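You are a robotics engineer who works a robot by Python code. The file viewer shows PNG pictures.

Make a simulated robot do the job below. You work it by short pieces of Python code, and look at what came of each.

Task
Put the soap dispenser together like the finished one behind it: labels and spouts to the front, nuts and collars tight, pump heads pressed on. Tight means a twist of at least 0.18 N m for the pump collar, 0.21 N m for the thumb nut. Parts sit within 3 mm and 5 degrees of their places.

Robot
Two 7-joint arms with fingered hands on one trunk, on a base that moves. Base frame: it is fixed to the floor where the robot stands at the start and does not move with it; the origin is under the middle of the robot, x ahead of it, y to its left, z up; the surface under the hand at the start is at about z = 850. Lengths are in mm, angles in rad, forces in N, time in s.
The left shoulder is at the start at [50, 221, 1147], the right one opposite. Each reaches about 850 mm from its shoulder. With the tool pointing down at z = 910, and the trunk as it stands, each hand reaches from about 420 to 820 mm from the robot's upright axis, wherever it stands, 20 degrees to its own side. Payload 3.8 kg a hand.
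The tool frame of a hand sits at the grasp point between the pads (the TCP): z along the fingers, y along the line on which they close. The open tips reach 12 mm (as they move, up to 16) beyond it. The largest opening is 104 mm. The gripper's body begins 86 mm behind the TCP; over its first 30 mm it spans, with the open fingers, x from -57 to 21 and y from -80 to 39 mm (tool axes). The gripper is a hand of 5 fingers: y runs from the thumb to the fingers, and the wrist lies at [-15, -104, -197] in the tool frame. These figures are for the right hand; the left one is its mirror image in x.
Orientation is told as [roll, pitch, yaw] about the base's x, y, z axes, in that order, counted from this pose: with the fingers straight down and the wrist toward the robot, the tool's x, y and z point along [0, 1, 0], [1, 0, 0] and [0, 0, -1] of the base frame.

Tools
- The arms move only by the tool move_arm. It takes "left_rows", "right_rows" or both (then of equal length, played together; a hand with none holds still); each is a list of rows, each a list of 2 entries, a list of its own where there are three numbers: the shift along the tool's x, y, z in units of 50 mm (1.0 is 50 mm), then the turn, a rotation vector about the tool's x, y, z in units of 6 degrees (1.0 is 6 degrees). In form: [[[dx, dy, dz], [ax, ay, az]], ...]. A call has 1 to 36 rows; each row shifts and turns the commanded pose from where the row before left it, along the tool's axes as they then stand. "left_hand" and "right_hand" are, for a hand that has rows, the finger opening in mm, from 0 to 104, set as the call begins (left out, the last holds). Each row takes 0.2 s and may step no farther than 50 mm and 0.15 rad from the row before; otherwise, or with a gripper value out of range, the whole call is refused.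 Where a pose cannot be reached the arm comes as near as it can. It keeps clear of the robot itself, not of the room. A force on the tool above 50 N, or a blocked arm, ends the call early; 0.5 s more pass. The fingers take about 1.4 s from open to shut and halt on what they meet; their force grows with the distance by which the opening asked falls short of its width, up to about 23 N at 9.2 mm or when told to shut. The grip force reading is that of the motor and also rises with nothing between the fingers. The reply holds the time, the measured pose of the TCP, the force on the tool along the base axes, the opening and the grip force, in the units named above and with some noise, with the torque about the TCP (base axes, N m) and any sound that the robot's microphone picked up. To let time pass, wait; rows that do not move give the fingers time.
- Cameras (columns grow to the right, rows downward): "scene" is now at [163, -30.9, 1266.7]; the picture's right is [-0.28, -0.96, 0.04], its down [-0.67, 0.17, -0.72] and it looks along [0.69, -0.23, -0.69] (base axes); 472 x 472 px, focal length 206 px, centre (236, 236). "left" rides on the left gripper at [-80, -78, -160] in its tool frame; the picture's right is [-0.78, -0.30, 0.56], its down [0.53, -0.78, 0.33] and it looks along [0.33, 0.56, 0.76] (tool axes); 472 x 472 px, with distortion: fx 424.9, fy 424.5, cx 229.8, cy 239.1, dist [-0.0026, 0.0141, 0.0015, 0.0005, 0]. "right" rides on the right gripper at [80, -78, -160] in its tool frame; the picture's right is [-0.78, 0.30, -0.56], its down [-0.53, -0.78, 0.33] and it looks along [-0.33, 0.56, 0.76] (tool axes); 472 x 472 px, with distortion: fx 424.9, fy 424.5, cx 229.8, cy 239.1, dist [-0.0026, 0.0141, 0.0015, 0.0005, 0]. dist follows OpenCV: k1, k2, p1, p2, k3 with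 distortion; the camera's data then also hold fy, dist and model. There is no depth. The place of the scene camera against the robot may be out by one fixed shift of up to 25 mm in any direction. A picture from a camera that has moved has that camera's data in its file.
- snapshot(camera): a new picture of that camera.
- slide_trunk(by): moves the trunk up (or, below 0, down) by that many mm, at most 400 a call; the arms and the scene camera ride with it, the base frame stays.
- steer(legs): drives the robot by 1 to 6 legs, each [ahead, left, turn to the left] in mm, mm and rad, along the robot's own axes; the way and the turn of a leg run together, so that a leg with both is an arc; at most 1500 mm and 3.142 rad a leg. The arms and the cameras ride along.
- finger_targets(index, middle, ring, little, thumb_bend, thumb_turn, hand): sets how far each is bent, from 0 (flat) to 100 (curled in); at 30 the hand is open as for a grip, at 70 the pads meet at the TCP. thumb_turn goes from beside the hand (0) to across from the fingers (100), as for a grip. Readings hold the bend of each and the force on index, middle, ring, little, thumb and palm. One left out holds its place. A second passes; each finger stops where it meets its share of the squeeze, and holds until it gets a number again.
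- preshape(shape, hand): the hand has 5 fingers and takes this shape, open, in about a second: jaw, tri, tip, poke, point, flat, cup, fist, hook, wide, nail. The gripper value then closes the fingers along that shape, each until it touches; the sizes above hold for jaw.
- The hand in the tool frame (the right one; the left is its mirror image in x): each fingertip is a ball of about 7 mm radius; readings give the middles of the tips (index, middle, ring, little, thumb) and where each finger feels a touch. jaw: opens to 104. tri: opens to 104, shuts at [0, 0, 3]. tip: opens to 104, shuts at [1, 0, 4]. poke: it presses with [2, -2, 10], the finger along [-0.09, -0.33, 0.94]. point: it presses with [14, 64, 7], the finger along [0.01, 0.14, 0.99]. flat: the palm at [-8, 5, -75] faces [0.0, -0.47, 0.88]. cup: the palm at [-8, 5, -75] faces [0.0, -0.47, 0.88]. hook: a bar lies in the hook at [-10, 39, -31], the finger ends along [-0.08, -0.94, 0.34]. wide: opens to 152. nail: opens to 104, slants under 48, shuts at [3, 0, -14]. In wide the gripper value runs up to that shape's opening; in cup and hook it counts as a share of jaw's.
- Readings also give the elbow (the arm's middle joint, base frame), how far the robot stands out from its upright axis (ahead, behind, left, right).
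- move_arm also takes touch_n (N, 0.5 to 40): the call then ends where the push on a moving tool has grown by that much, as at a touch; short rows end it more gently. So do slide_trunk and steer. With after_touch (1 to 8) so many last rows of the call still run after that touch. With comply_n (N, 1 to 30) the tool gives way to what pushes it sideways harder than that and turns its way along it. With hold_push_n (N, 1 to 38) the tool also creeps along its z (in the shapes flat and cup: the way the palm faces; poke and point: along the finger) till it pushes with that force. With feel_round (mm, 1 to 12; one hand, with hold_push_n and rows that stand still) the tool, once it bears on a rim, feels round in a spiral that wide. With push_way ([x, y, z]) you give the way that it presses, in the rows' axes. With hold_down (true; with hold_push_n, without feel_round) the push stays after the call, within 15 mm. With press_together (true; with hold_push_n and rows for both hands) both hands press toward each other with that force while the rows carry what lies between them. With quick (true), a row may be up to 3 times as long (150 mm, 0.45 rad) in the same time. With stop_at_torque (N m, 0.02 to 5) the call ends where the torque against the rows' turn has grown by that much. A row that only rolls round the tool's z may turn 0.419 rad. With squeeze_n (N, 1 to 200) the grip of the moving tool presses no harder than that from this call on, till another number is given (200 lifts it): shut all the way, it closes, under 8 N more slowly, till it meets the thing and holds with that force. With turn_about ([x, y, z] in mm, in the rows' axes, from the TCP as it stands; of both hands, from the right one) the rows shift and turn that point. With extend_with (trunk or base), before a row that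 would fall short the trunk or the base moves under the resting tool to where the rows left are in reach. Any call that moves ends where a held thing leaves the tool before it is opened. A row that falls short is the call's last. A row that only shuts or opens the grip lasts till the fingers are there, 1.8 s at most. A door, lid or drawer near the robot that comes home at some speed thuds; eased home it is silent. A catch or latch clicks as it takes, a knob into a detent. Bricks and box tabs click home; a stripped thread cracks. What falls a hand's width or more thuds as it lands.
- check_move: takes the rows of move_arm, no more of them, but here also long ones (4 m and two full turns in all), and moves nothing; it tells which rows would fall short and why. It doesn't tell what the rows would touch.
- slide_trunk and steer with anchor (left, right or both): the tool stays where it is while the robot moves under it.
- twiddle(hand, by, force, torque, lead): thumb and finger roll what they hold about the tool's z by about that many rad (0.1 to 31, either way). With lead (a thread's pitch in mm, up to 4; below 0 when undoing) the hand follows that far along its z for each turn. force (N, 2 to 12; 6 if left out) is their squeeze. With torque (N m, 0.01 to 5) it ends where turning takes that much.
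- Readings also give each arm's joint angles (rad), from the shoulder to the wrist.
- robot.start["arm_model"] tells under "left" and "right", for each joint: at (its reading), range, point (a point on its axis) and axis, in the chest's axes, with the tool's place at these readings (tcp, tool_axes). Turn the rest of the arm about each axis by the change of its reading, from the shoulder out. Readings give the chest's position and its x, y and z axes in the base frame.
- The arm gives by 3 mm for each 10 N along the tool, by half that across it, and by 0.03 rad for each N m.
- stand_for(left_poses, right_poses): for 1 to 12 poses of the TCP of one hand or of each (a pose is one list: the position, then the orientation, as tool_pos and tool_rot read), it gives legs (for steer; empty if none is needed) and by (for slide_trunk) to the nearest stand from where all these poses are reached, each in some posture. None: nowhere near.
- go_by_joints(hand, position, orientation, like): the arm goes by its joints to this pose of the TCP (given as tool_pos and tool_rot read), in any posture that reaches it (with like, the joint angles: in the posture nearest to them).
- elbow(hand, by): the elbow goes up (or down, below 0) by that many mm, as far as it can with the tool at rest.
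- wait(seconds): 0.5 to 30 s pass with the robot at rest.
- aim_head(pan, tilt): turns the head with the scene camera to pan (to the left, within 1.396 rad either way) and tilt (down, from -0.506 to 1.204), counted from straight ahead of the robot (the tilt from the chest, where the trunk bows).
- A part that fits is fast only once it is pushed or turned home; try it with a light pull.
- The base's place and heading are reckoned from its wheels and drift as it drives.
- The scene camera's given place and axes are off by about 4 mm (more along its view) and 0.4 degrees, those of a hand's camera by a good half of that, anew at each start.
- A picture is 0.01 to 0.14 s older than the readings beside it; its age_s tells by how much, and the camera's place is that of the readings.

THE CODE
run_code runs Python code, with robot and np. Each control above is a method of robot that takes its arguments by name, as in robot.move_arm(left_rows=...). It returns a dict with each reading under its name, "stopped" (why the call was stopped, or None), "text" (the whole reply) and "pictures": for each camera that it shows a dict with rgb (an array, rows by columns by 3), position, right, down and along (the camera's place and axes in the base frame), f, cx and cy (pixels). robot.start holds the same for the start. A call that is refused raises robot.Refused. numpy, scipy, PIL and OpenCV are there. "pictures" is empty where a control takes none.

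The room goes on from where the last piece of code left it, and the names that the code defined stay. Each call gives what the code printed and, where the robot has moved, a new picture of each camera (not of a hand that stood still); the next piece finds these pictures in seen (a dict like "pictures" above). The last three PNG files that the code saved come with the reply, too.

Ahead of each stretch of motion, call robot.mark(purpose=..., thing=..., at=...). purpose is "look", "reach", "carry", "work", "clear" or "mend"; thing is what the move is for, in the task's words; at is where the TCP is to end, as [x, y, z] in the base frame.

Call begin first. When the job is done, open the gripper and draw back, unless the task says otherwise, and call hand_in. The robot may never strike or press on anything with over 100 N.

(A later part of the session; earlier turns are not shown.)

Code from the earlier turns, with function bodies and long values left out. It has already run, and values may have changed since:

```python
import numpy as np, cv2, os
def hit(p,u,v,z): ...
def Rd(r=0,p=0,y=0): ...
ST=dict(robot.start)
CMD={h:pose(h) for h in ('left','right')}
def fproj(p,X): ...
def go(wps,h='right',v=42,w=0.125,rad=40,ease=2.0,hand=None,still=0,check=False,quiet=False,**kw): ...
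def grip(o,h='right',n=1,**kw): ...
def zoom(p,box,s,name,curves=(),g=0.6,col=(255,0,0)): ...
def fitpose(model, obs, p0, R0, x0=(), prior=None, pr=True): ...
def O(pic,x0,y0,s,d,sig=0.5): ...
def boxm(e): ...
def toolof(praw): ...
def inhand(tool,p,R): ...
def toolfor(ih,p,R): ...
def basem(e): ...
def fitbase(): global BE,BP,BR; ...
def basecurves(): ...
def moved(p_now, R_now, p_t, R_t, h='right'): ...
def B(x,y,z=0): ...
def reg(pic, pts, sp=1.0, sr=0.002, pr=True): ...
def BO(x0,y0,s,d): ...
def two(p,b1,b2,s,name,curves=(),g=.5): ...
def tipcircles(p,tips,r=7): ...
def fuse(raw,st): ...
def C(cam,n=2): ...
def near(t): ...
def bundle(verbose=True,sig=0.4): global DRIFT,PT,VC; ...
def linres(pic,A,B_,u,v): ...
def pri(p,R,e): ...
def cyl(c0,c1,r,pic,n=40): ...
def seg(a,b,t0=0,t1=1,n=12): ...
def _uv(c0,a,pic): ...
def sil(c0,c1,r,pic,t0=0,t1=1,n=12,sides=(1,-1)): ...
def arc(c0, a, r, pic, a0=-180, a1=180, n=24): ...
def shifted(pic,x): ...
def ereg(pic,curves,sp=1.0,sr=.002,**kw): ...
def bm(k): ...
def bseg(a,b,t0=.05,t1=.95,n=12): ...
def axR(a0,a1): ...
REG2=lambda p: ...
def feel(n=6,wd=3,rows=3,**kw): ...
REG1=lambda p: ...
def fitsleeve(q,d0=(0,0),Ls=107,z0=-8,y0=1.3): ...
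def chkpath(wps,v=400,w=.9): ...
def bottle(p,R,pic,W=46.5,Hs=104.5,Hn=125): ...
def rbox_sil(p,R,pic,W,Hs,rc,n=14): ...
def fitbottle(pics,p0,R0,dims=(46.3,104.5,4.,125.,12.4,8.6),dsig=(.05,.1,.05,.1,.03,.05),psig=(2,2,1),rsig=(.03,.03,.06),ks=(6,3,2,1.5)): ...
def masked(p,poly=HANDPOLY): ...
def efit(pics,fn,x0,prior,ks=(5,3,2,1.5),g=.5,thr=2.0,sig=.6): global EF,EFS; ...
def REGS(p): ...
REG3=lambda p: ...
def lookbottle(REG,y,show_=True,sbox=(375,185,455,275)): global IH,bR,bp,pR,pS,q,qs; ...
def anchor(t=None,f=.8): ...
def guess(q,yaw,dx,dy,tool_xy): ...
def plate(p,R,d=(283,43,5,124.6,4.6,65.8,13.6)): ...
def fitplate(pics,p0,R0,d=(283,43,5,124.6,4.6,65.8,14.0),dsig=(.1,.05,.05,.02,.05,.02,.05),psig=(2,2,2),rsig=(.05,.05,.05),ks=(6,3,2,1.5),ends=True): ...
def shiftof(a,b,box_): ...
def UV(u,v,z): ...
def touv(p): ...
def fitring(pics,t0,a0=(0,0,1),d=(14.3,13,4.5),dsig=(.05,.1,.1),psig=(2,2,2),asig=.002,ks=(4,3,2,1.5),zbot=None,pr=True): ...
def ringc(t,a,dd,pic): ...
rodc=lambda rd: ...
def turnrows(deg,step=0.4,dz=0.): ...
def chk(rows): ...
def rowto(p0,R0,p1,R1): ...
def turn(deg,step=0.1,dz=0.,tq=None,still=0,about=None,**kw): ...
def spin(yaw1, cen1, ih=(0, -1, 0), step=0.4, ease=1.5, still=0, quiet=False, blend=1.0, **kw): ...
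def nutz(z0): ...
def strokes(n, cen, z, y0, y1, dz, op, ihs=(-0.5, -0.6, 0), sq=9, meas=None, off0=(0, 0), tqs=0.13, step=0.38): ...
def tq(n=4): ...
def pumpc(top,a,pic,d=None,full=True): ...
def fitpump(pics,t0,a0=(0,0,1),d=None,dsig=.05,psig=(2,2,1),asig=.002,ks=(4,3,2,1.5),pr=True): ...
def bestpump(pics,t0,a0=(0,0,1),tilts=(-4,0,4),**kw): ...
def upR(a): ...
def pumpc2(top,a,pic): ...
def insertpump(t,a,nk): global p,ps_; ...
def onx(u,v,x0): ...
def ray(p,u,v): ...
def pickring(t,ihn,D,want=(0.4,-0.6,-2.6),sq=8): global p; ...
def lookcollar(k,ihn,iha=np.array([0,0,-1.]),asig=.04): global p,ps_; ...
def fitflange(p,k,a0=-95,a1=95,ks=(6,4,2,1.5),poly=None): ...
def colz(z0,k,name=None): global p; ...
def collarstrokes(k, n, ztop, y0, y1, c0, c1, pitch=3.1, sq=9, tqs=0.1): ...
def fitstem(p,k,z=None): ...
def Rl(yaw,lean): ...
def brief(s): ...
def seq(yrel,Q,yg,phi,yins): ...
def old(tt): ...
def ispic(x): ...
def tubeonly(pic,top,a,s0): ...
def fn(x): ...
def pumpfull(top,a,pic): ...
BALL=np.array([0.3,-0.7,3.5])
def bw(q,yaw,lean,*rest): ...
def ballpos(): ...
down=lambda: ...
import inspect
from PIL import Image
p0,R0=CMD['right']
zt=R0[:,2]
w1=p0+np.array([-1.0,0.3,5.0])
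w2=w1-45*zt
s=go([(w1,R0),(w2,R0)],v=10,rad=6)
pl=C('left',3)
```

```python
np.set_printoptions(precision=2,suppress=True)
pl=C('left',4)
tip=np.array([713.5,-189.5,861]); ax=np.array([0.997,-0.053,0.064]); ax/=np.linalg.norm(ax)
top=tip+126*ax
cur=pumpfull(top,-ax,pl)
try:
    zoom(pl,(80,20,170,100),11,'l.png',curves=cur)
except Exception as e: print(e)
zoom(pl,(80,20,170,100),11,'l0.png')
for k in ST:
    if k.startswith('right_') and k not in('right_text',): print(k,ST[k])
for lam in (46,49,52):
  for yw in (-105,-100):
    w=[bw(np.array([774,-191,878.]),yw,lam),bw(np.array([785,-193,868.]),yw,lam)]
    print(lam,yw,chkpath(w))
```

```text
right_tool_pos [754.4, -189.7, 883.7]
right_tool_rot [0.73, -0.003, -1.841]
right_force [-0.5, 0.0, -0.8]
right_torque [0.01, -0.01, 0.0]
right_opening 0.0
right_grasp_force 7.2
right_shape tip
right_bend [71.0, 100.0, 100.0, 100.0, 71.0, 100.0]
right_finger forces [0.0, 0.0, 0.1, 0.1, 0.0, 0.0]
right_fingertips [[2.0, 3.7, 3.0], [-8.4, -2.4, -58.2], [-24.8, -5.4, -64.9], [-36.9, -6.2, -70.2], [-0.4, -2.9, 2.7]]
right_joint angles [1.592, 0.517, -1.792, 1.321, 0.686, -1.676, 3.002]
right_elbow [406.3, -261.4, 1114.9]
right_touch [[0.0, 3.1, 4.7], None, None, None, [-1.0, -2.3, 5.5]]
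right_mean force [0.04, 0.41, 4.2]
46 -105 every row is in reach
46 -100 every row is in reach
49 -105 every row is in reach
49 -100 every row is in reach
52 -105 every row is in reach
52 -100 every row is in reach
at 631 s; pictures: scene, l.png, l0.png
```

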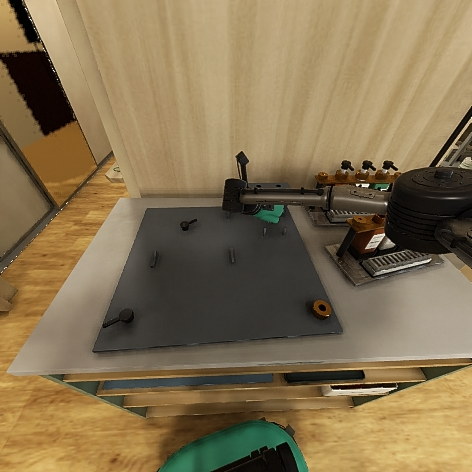

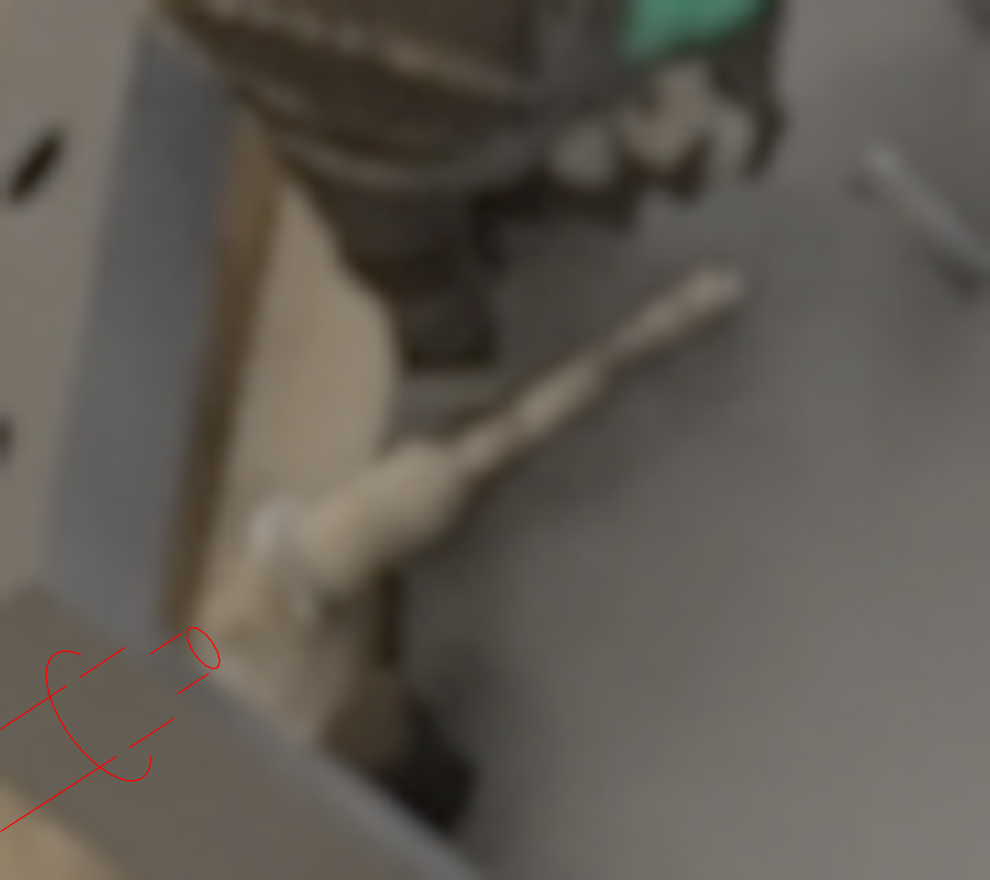

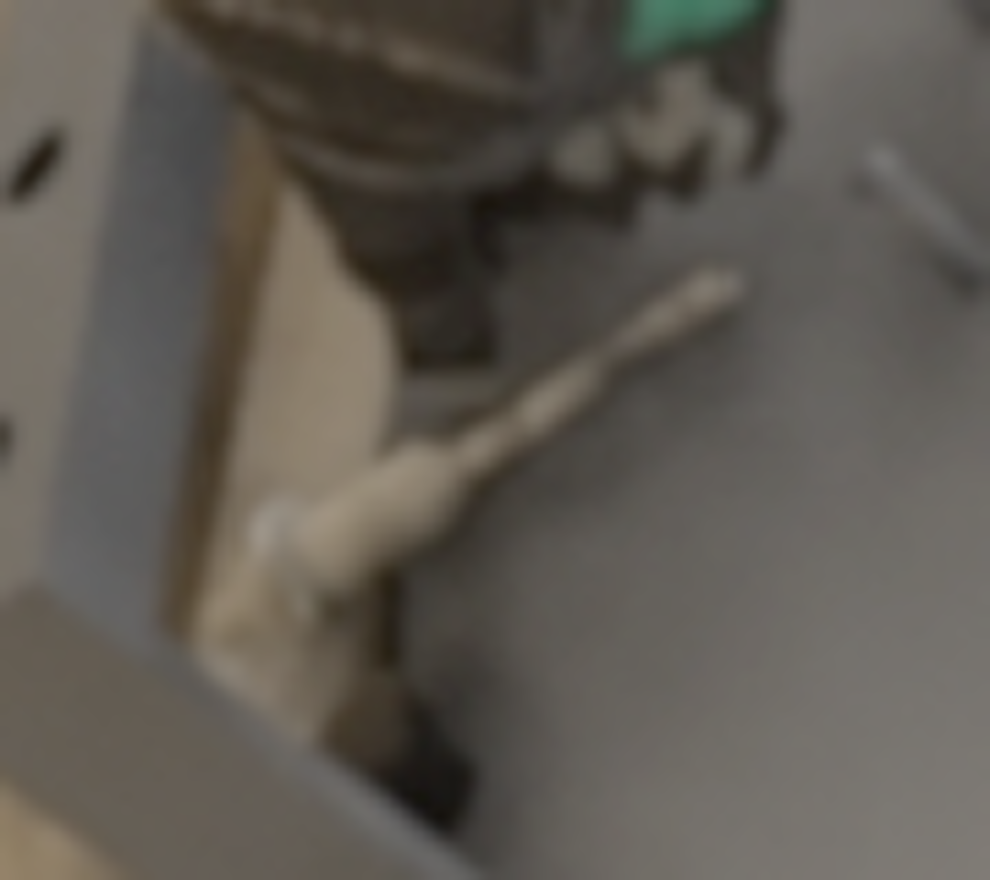

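```python
cur=pumpfull(top,ax,pl)
P=np.array(ST['right_tool_pos']); R=Rd(*ST['right_tool_rot'])
def ballc(c,r,pic):
    d=c-pic['position']; d/=np.linalg.norm(d); u=np.cross(d,[0,0,1.]); u/=np.linalg.norm(u); v=np.cross(d,u)
    t=np.linspace(0,2*np.pi,40); return c+r*(np.outer(np.cos(t),u)+np.outer(np.sin(t),v))
cur=list(cur)+[ballc(P+R@np.array(t),7,pl) for t in ST['right_fingertips']]
cur+= [np.linspace([763.8,-65.3,942],[729.4,-250.4,942],50),np.linspace([763.8,-65.3,963.5],[729.4,-250.4,963.5],50)]
zoom(pl,(80,0,180,100),10,'l.png',curves=cur)
pr=C('right',2)
cur2=[ballc(P+R@np.array(t),7,pr) for t in ST['right_fingertips']]+cur[-2:]
zoom(pr,(150,120,420,420),3,'r.png',curves=cur2)
```

```text
at 631 s; pictures: l.png, r.png
```

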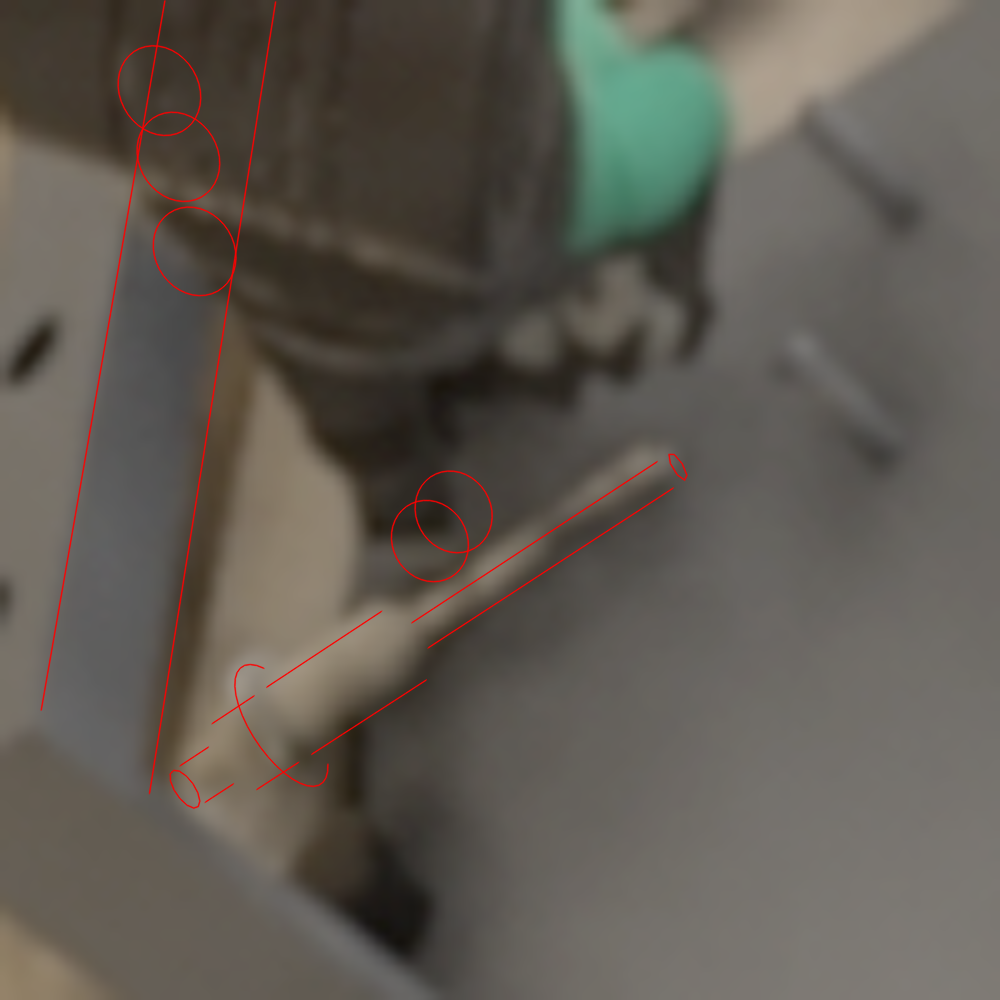

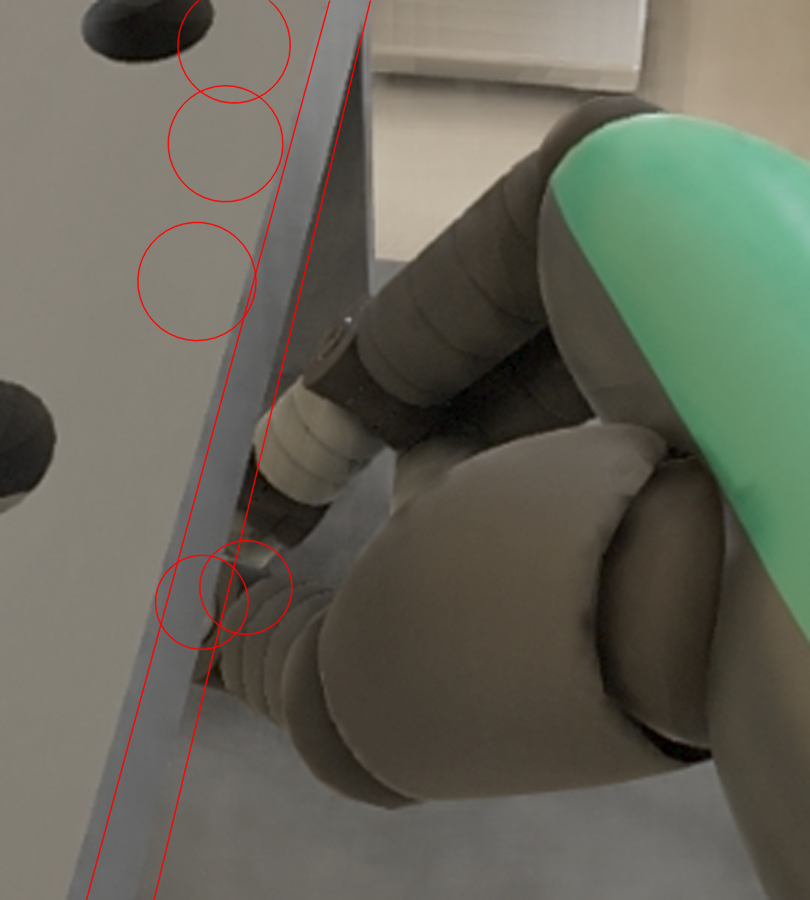

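```python
w=[bw(np.array([770,-191.0,880.]),-105,49),bw(np.array([780.5,-192.6,872.0]),-105,50)]
robot.mark(purpose='mend',thing='pump',at=[783,-193,870])
s=go(w,v=4,w=0.04,rad=6,hand=26,touch_n=3)
print(np.round(ballpos(),1), ST['right_joint angles'])
pl=C('left',3)
P=np.array(ST['right_tool_pos']); R=Rd(*np.degrees(ST['right_tool_rot']))
cur=list(pumpfull(top,ax,pl))+[ballc(P+R@np.array(t),7,pl) for t in ST['right_fingertips']]
zoom(pl,(80,0,180,100),10,'l.png',curves=cur)
```

```text
t 633.2 stop: None | pos [776.9, -191.5, 875.9] rpy [  49.68   -0.17 -105.14] cmd [ 777.54 -192.53  874.02] F [0.4, -0.7, 0.3] T [0.02, 0.0, 0.01] open 27.5 gf 0.0 ff [0.0, 0.0, 0.0, 0.1, 0.0, 0.1]
[ 779.8 -191.6  873.9] [1.422, 0.487, -1.618, 1.234, 0.405, -1.649, 3.012]
at 633 s; pictures: scene, right, l.png
```

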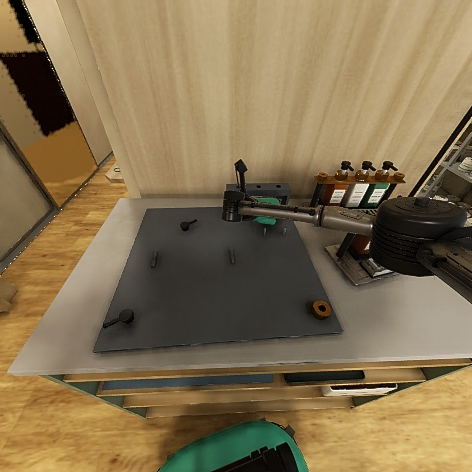

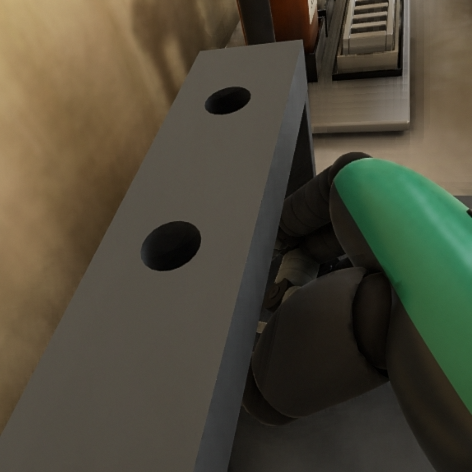

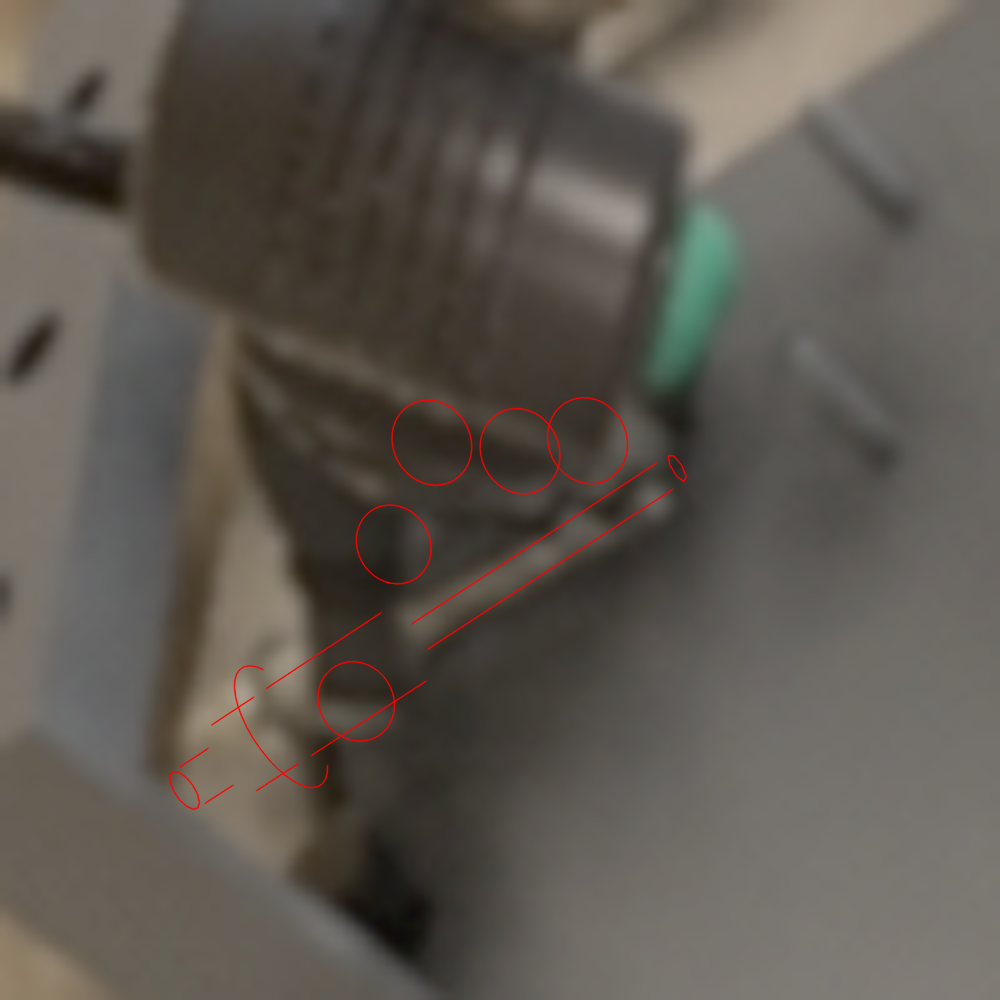

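```python
pl=C('left',5)
zoom(pl,(90,35,160,95),14,'l.png')
print(ST['right_fingertips'],ST['right_finger forces'])
pr=C('right',3)
zoom(pr,(220,220,340,380),6,'r.png',g=0.45)
```

```text
[[-0.2, 19.0, 4.6], [-8.6, -3.4, -47.5], [-24.4, -7.0, -54.5], [-36.0, -8.2, -62.2], [0.8, -21.5, 2.8]] [0.0, 0.0, 0.0, 0.1, 0.0, 0.1]
at 633 s; pictures: l.png, r.png
```

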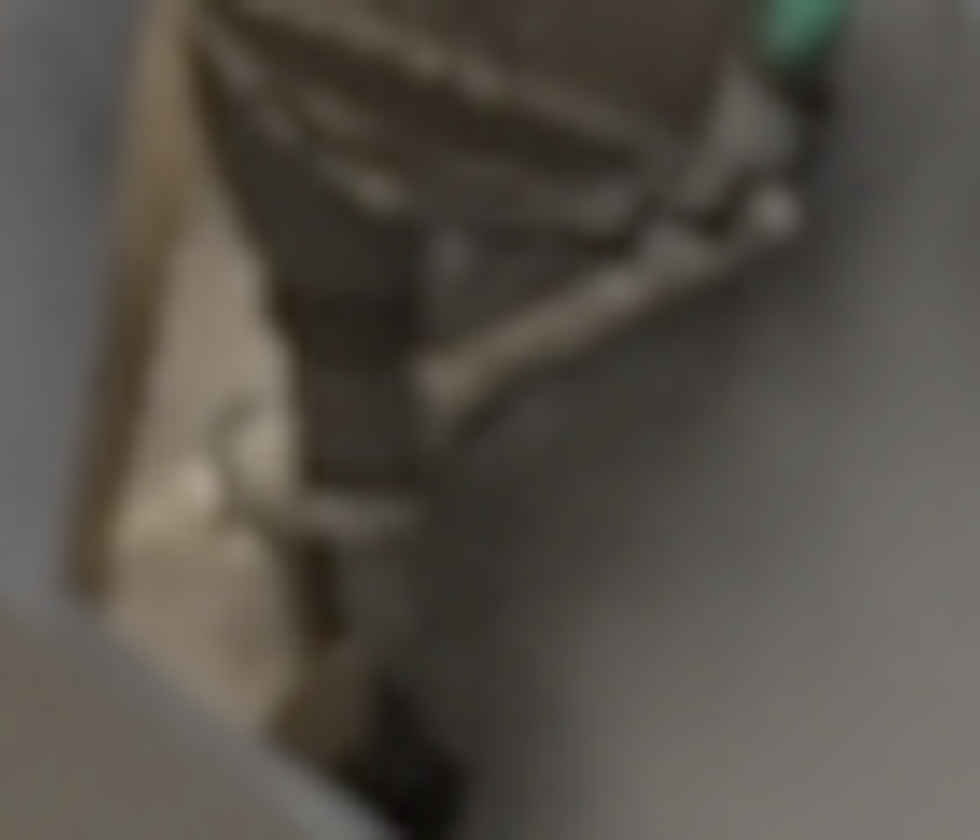

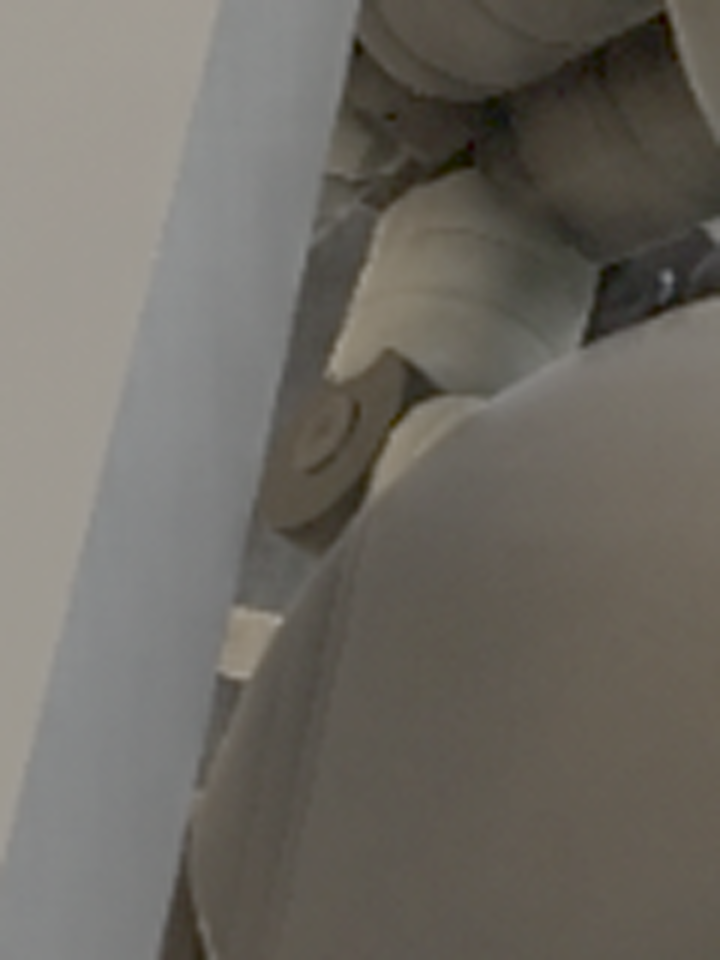

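```python
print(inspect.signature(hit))
print('tube bit',hit(pr,220+250/6-0.5,220+642/6-0.5,863.5))
print('tip new',hit(pl,90+785/14-0.5,35+212/14-0.5,861),'tip old',hit(pl,80+665/10-0.5,462/10-0.5,861))
print('mid new',hit(pl,90+440/14-0.5,35+388/14-0.5,864.5),'mid old',hit(pl,80+415/10-0.5,625/10-0.5,864.5))
print('fl new',hit(pl,90+240/14-0.5,35+470/14-0.5,867.5),'fl old',hit(pl,80+275/10-0.5,715/10-0.5,867.5))
P=np.array(ST['right_tool_pos']); R=Rd(*np.degrees(ST['right_tool_rot']))
for t in ST['right_fingertips']: print(P+R@np.array(t))
print(ST['right_bend'])
```

```text
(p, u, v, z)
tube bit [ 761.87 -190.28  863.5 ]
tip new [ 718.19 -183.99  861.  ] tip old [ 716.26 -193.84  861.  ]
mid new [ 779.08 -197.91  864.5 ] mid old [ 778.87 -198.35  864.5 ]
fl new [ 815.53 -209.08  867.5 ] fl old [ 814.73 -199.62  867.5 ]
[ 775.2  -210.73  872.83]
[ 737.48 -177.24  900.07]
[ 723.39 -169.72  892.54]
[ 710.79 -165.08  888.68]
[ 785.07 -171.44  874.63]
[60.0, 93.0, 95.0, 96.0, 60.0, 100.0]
at 633 s; pictures: none, as the robot has not moved
```

```python
w=[bw(np.array([786.0,-195.0,867.8]),-105,48.5)]
robot.mark(purpose='reach',thing='pump',at=[783,-195,870])
s=go(w,v=1.5,w=0.01,hand=23,touch_n=2.5)
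print(np.round(ballpos(),1), ST['right_fingertips'])
pl=C('left',3)
zoom(pl,(90,35,160,95),12,'l.png')
```

```text
t 634.9 stop: None | pos [781.2, -194.1, 869.7] rpy [  48.64    0.   -105.2 ] cmd [ 783.09 -194.95  869.89] F [0.2, 0.4, 1.3] T [-0.01, 0.01, 0.0] open 23.2 gf 0.1 ff [0.0, 0.0, 0.1, 0.0, 0.0, 0.0]
[ 784.1 -194.2  867.6] [[0.3, 19.2, 4.2], [-8.6, -3.4, -47.5], [-24.4, -7.0, -54.5], [-36.0, -8.2, -62.2], [0.1, -20.8, 2.7]]
at 635 s; pictures: scene, right, l.png
```

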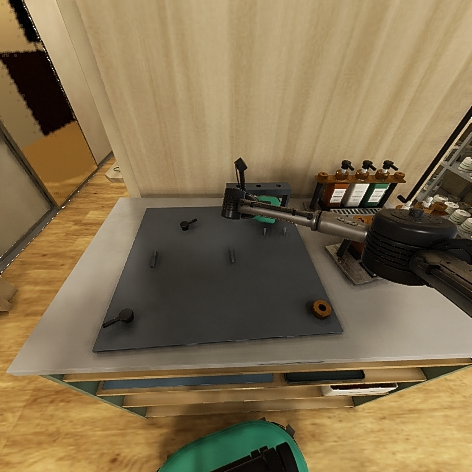

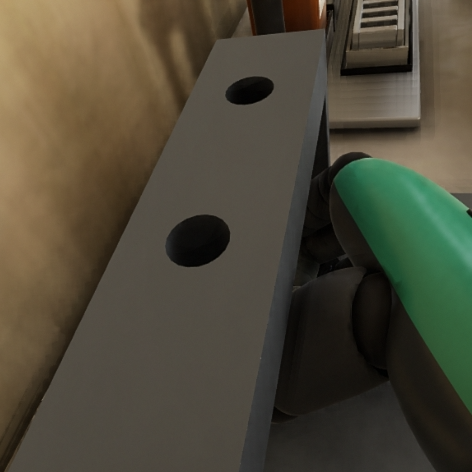

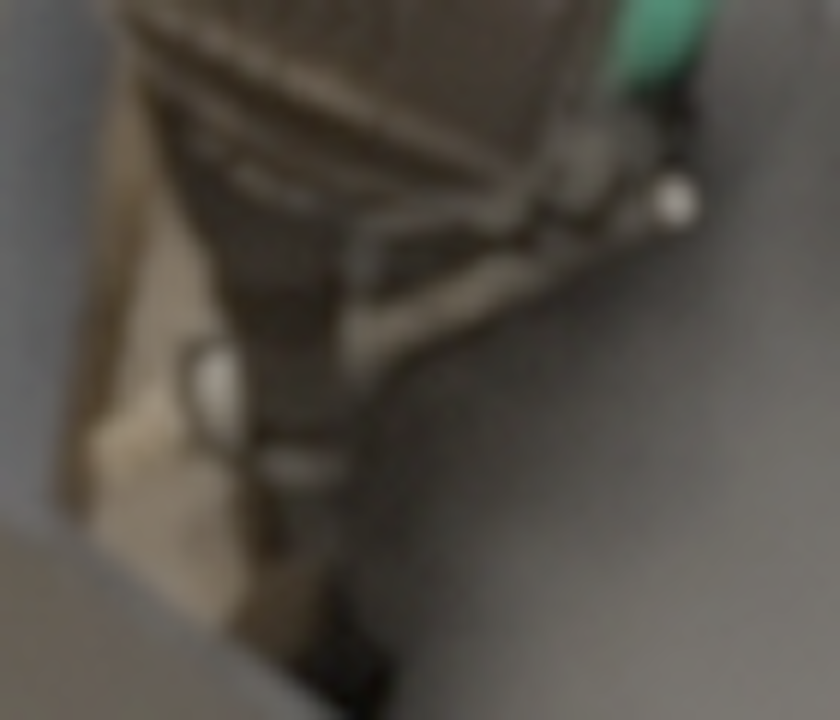

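```python
p0,R0=CMD['right']
s=go([(p0+np.array([3.0,-0.9,0.6]),R0)],v=1.5,touch_n=2.5)
print(np.round(ballpos(),1))
s=grip(0,n=2,squeeze_n=9)
print(np.round(ballpos(),1))
pl=C('left',3)
zoom(pl,(90,35,160,95),12,'l.png')
```

```text
t 636.0 stop: None | pos [784.8, -193.9, 870.2] rpy [  48.64    0.   -105.25] cmd [ 786.09 -195.85  870.49] F [-1.0, -0.2, -0.5] T [-0.04, 0.01, -0.01] open 23.2 gf 0.0 ff [0.1, 0.1, 0.0, 0.0, 0.1, 0.0]
[ 787.7 -194.   868.1]
t 637.7 stop: None | pos [784.7, -193.9, 870.2] rpy [  48.64    0.   -105.25] cmd [ 786.09 -195.85  870.49] F [0.5, 0.6, -0.1] T [0.04, -0.03, 0.01] open 8.8 gf 9.2 ff [7.6, 0.0, 0.0, 0.1, 7.7, 0.1]
    left_mean force : [-0.35, 0.1, 0.09]
    right_mean force : [-0.34, -0.31, 0.13]
    right_touch : [[1.0, 4.6, 4.4], None, None, None, [-1.4, -7.3, 4.0]]
    tips [[1.8, 8.5, 4.0], [-7.8, -2.5, -55.7], [-24.9, -6.6, -62.4], [-36.0, -6.7, -67.8], [-0.7, -12.8, 2.5]]
[ 787.6 -194.   868.1]
at 638 s; pictures: scene, right, l.png
```

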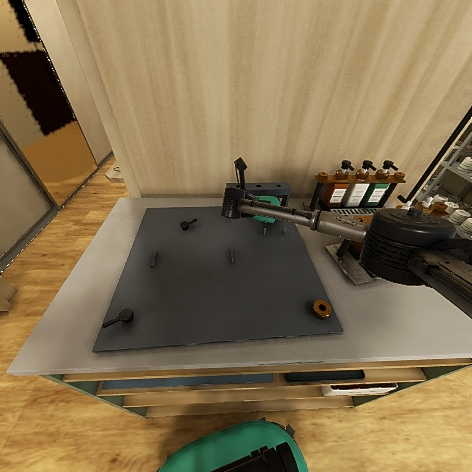

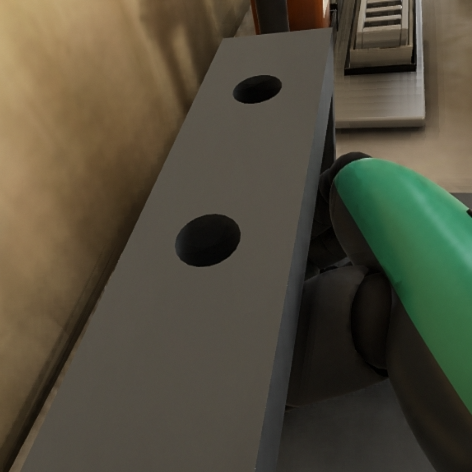

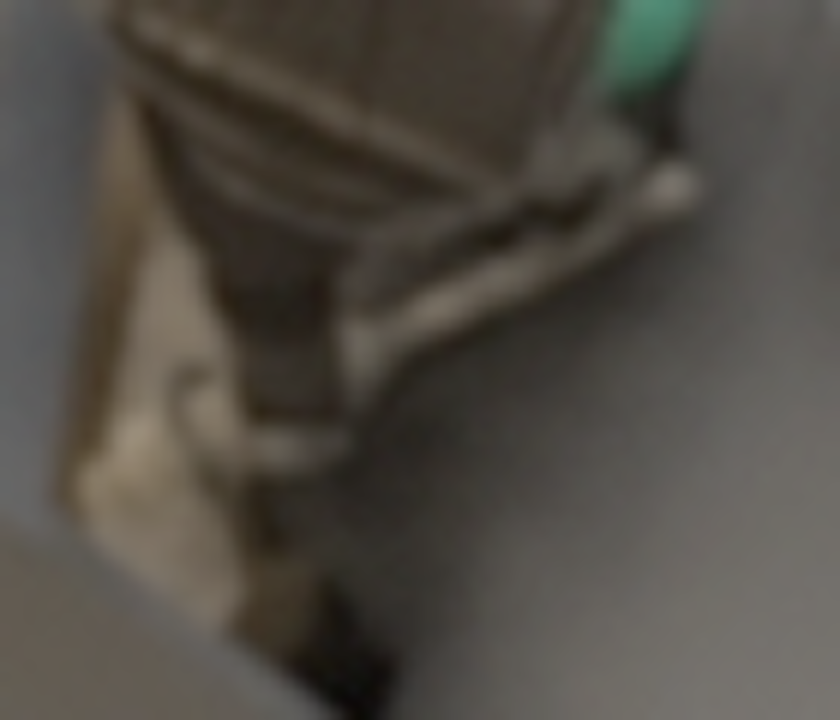

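```python
p0,R0=CMD['right']
b0=p0+R0@BALL
w1=bw(b0+np.array([-0.5,0,5.5]),-105,51.5)
b2=b0+np.array([-0.5,0,5.5])-56*w1[1][:,2]
w2=bw(b2,-105,51.5)
b3=b2+np.array([-62,8,6.])
w3=bw(b3,-103,50)
print(b0,b2,b3,chkpath([w1,w2,w3]))
robot.mark(purpose='carry',thing='pump',at=[float(v) for v in w3[0]])
s=go([w1],v=2.5,w=0.025,ease=0.5)
print(np.round(ballpos(),1))
if not s['stopped']:
    s=go([w2,w3],v=14,rad=15)
print(np.round(ballpos(),1))
pl=C('left',3)
zoom(pl,(90,0,230,120),7,'l.png')
```

```text
[ 789.  -195.9  868.4] [ 746.17 -184.56  908.76] [ 684.17 -176.56  914.76] every row is in reach
t 638.7 stop: None | pos [784.7, -195.9, 876.4] rpy [  51.39   -0.06 -105.2 ] cmd [ 785.49 -195.82  875.84] F [-0.6, -0.2, 0.1] T [-0.01, 0.01, 0.02] open 8.7 gf 9.6 ff [7.8, 0.0, 0.0, 0.1, 7.7, 0.0]
    right_touch : [[1.5, 4.3, 4.8], None, None, None, [-0.1, -8.3, 4.5]]
[ 787.7 -196.   874.4]
t 641.3 stop: None | pos [680.8, -175.5, 916.7] rpy [  50.42    0.   -102.85] cmd [ 681.21 -176.59  916.78] F [0.1, 0.0, 0.4] T [0.01, -0.03, 0.02] open 8.7 gf 8.8 ff [7.9, 0.0, 0.1, 0.0, 7.4, 0.0]
    right_touch : [[0.7, 3.9, 4.5], None, None, None, [0.6, -8.6, 3.4]]
[ 683.8 -175.5  914.7]
at 641 s; pictures: scene, right, l.png
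```

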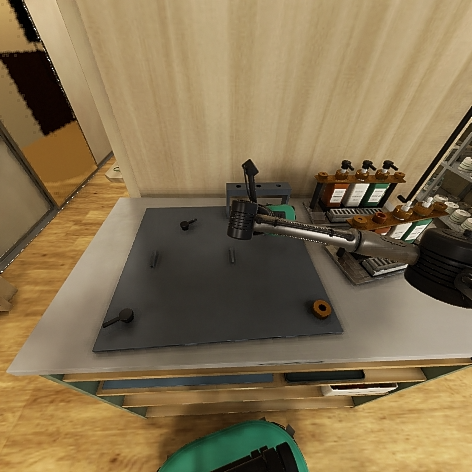

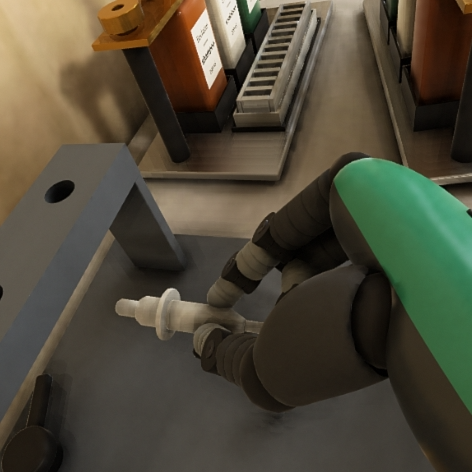

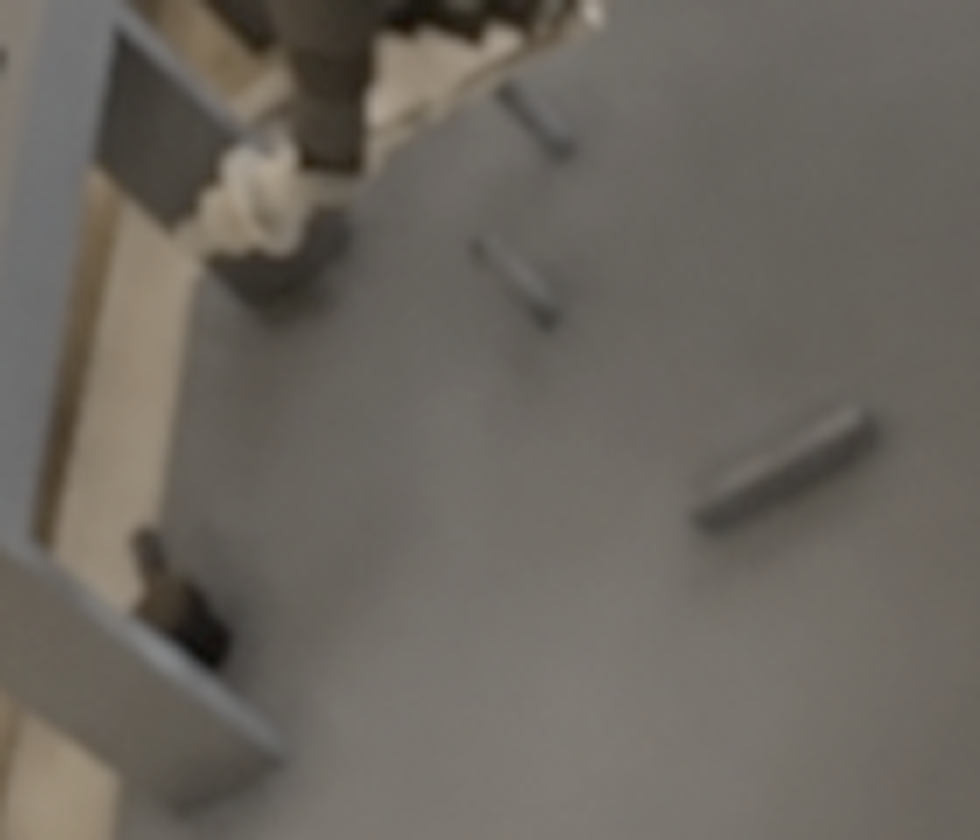

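```python
ph2=C('right',3); ph2l=C('left',3)
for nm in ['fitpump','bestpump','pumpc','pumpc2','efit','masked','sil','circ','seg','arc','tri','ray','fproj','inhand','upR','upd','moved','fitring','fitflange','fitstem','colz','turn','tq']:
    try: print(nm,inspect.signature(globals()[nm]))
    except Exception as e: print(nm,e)
P=np.array(ST['right_tool_pos']); R=Rd(*np.degrees(ST['right_tool_rot']))
pc=P+R@np.array([0.0,-2.0,4.5])
from scipy.optimize import least_squares
zoom(ph2,(100,270,280,360),6,'r0.png',g=0.8)
print(pc)
```

```text
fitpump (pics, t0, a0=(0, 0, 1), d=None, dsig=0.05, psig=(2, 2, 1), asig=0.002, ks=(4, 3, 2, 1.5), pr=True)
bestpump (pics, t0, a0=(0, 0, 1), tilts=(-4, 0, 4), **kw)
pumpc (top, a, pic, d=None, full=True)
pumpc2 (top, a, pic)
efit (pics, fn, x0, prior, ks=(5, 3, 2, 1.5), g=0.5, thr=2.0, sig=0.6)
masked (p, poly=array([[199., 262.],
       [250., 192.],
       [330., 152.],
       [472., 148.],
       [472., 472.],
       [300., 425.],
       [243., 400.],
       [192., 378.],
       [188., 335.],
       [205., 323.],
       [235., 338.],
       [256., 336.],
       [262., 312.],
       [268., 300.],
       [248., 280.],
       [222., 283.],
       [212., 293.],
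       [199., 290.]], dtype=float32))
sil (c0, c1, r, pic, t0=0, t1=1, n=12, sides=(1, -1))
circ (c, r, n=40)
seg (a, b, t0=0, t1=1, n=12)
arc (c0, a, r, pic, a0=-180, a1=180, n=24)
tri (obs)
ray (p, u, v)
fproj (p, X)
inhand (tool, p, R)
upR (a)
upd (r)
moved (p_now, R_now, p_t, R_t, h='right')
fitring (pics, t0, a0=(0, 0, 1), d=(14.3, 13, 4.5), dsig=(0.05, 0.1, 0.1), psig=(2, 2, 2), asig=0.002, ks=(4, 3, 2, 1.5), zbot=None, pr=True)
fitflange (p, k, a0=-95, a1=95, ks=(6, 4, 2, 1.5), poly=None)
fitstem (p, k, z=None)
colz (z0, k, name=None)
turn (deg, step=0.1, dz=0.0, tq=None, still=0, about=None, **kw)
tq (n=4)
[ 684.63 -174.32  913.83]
at 641 s; pictures: r0.png
```

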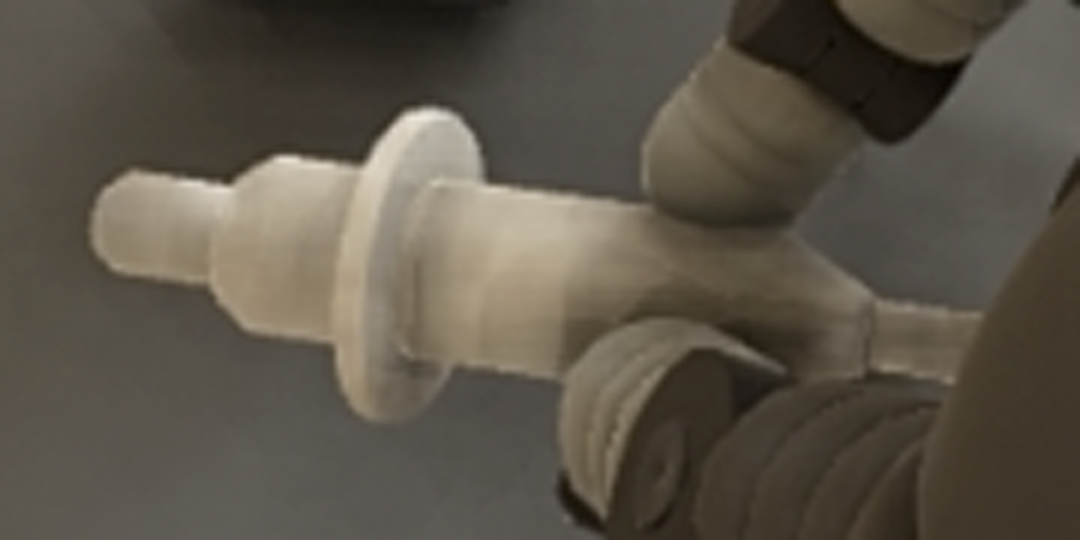

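```python
def px(u,v): return np.array([100+u/6-0.5,270+v/6-0.5])
obs=[(0,px(122,222)),(12,px(268,245)),(26,px(408,265)),(62,px(868,336))]
tl=np.array([90+592/7-0.5,14/7-0.5])
def res(x):
    t=x[:3]; a=np.array([np.cos(x[3])*np.cos(x[4]),np.sin(x[3])*np.cos(x[4]),np.sin(x[4])])
    r=[]
    for s_,uv in obs: r+=list((np.array(fproj(ph2,(t-s_*a)[None]))[0]-uv)/1.0)
    d=pc-t; r+=list((d-(d@a)*a)/1.0)
    r+=list((np.array(fproj(ph2l,(t-126*a)[None]))[0]-tl-np.array([-1,-1.5]))/2)
    return np.array(r)
o=least_squares(res,np.r_[pc+np.array([50,-8,4]),-0.2,0.08])
x=o.x; t3=x[:3]; a3=np.array([np.cos(x[3])*np.cos(x[4]),np.sin(x[3])*np.cos(x[4]),np.sin(x[4])])
print(t3,a3,np.degrees(x[3:]),'pinch s',(t3-pc)@a3,o.fun)
zoom(ph2,(100,270,280,360),6,'r0.png',g=0.8,curves=pumpfull(t3,a3,ph2))
T3=R.T@(t3-P); A3=R.T@a3; print(T3,A3)
```

```text
[ 733.7  -181.55  918.16] [ 0.98 -0.16  0.09] [-9.28  4.97] pinch s 49.780440857552705 [ 0.48  0.17 -1.6  -0.36  1.94  0.31 -0.73 -0.48 -0.12 -0.77 -0.01  0.48  0.45]
[34.84 -5.86 39.86] [ 0.7  -0.06  0.71]
at 641 s; pictures: r0.png
```

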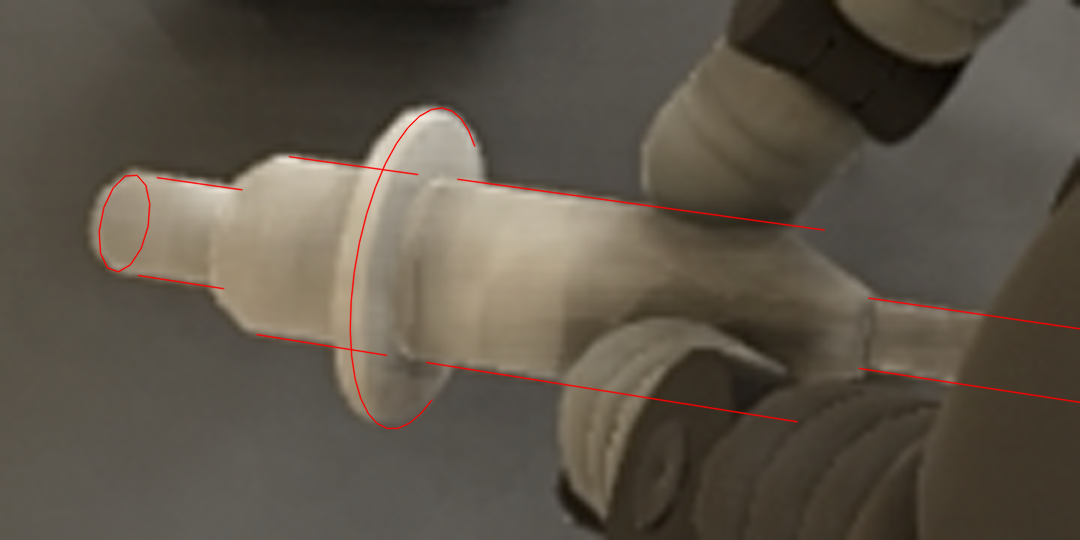

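```python
W=[bw(np.array([612,-163,912.]),-70,50),bw(np.array([576,-157,895.]),-50,49.5),bw(np.array([574,-156,876.]),-48.6,49.5)]
W2=[bw(np.array([574,-156,868.5]),-48.6,49.5)]
W3=[bw(np.array([574,-156,905.]),-48.6,45),bw(np.array([590,-140,925.]),-46,0),bw(np.array([604,-126,890.]),-45,-35),bw(np.array([598,-133,872.]),-45,-35)]
print(chkpath(W+W2+W3))
robot.mark(purpose='carry',thing='pump',at=[float(v) for v in W2[0][0]])
s=go(W,v=22,w=0.11,rad=20)
print(np.round(ballpos(),1))
if not s['stopped']:
    s=go(W2,v=1.6,touch_n=1.5)
    print(np.round(ballpos(),1))
```

```text
every row is in reach
t 644.0 stop: None | pos [572.2, -157.8, 876.6] rpy [ 49.5   -0.29 -48.53] cmd [ 572.32 -158.41  878.04] F [0.3, 0.8, -0.5] T [-0.01, 0.0, -0.01] open 8.7 gf 8.8 ff [7.6, 0.0, 0.0, 0.0, 7.5, 0.0]
    right_touch : [[0.9, 5.7, 4.5], None, None, None, [-0.6, -7.4, 4.2]]
[ 573.9 -155.4  874.6]
t 645.8 stop: stopped in row 7 (right hand): the force on the tool changed by as much as was asked; the commanded pose now lies on the row's line, as far along as the tool got | pos [572.2, -157.6, 872.0] rpy [ 49.5   -0.29 -48.53] cmd [ 572.32 -158.41  872.  ] F [0.4, -0.6, -0.2] T [0.01, 0.01, -0.03] open 8.8 gf 8.9 ff [7.7, 0.1, 0.0, 0.0, 7.6, 0.1]
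    right_touch : [[1.2, 5.0, 4.5], None, None, None, [0.5, -8.2, 4.5]]
[ 573.9 -155.2  870. ]
at 646 s; pictures: scene, right
```

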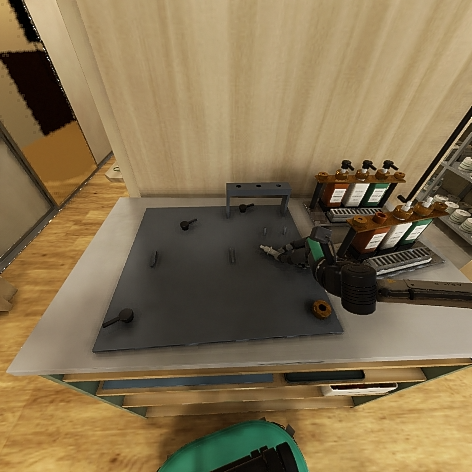

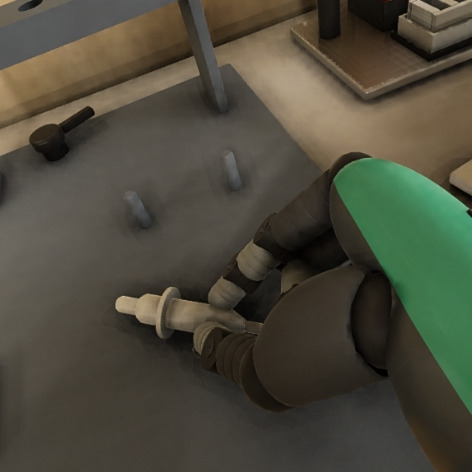

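```python
ph2b=C('right',3)
robot.mark(purpose='clear',thing='pump',at=[574,-156,905])
s=grip(20,n=1)
W3=[bw(np.array([574,-156,898.]),-48.6,47),bw(np.array([592,-138,925.]),-46,5),bw(np.array([612,-119,900.]),-45,-35)]
robot.mark(purpose='reach',thing='pump',at=[600,-131,874])
s=go(W3,v=22,w=0.135,rad=20)
print(np.round(ballpos(),1))
p=C('right',3)
Image.fromarray(p['rgb']).resize((944,944),Image.LANCZOS).save('r.png')
```

```text
t 647.3 stop: None | pos [572.1, -157.5, 871.7] rpy [ 49.5   -0.29 -48.53] cmd [ 572.32 -158.41  872.  ] F [0.2, 0.8, 0.5] T [0.01, 0.0, -0.01] open 18.4 gf 0.2 ff [0.0, 0.1, 0.0, 0.0, 0.0, 0.1]
    left_mean force : [-0.08, 0.11, 0.08]
    right_mean force : [-0.11, 0.01, 0.31]
    tips [[1.1, 17.7, 3.8], [-7.6, -3.5, -49.6], [-25.2, -7.1, -57.9], [-36.2, -6.9, -65.2], [-0.3, -17.6, 3.2]]
t 650.6 stop: None | pos [613.5, -117.7, 902.8] rpy [-35.24  -0.17 -44.98] cmd [ 613.74 -118.25  903.04] F [-0.8, -0.2, 0.4] T [-0.01, -0.01, 0.0] open 18.4 gf 0.0 ff [0.0, 0.0, 0.0, 0.0, 0.0, 0.0]
[ 611.8 -118.5  899.8]
at 651 s; pictures: scene, right, r.png
```

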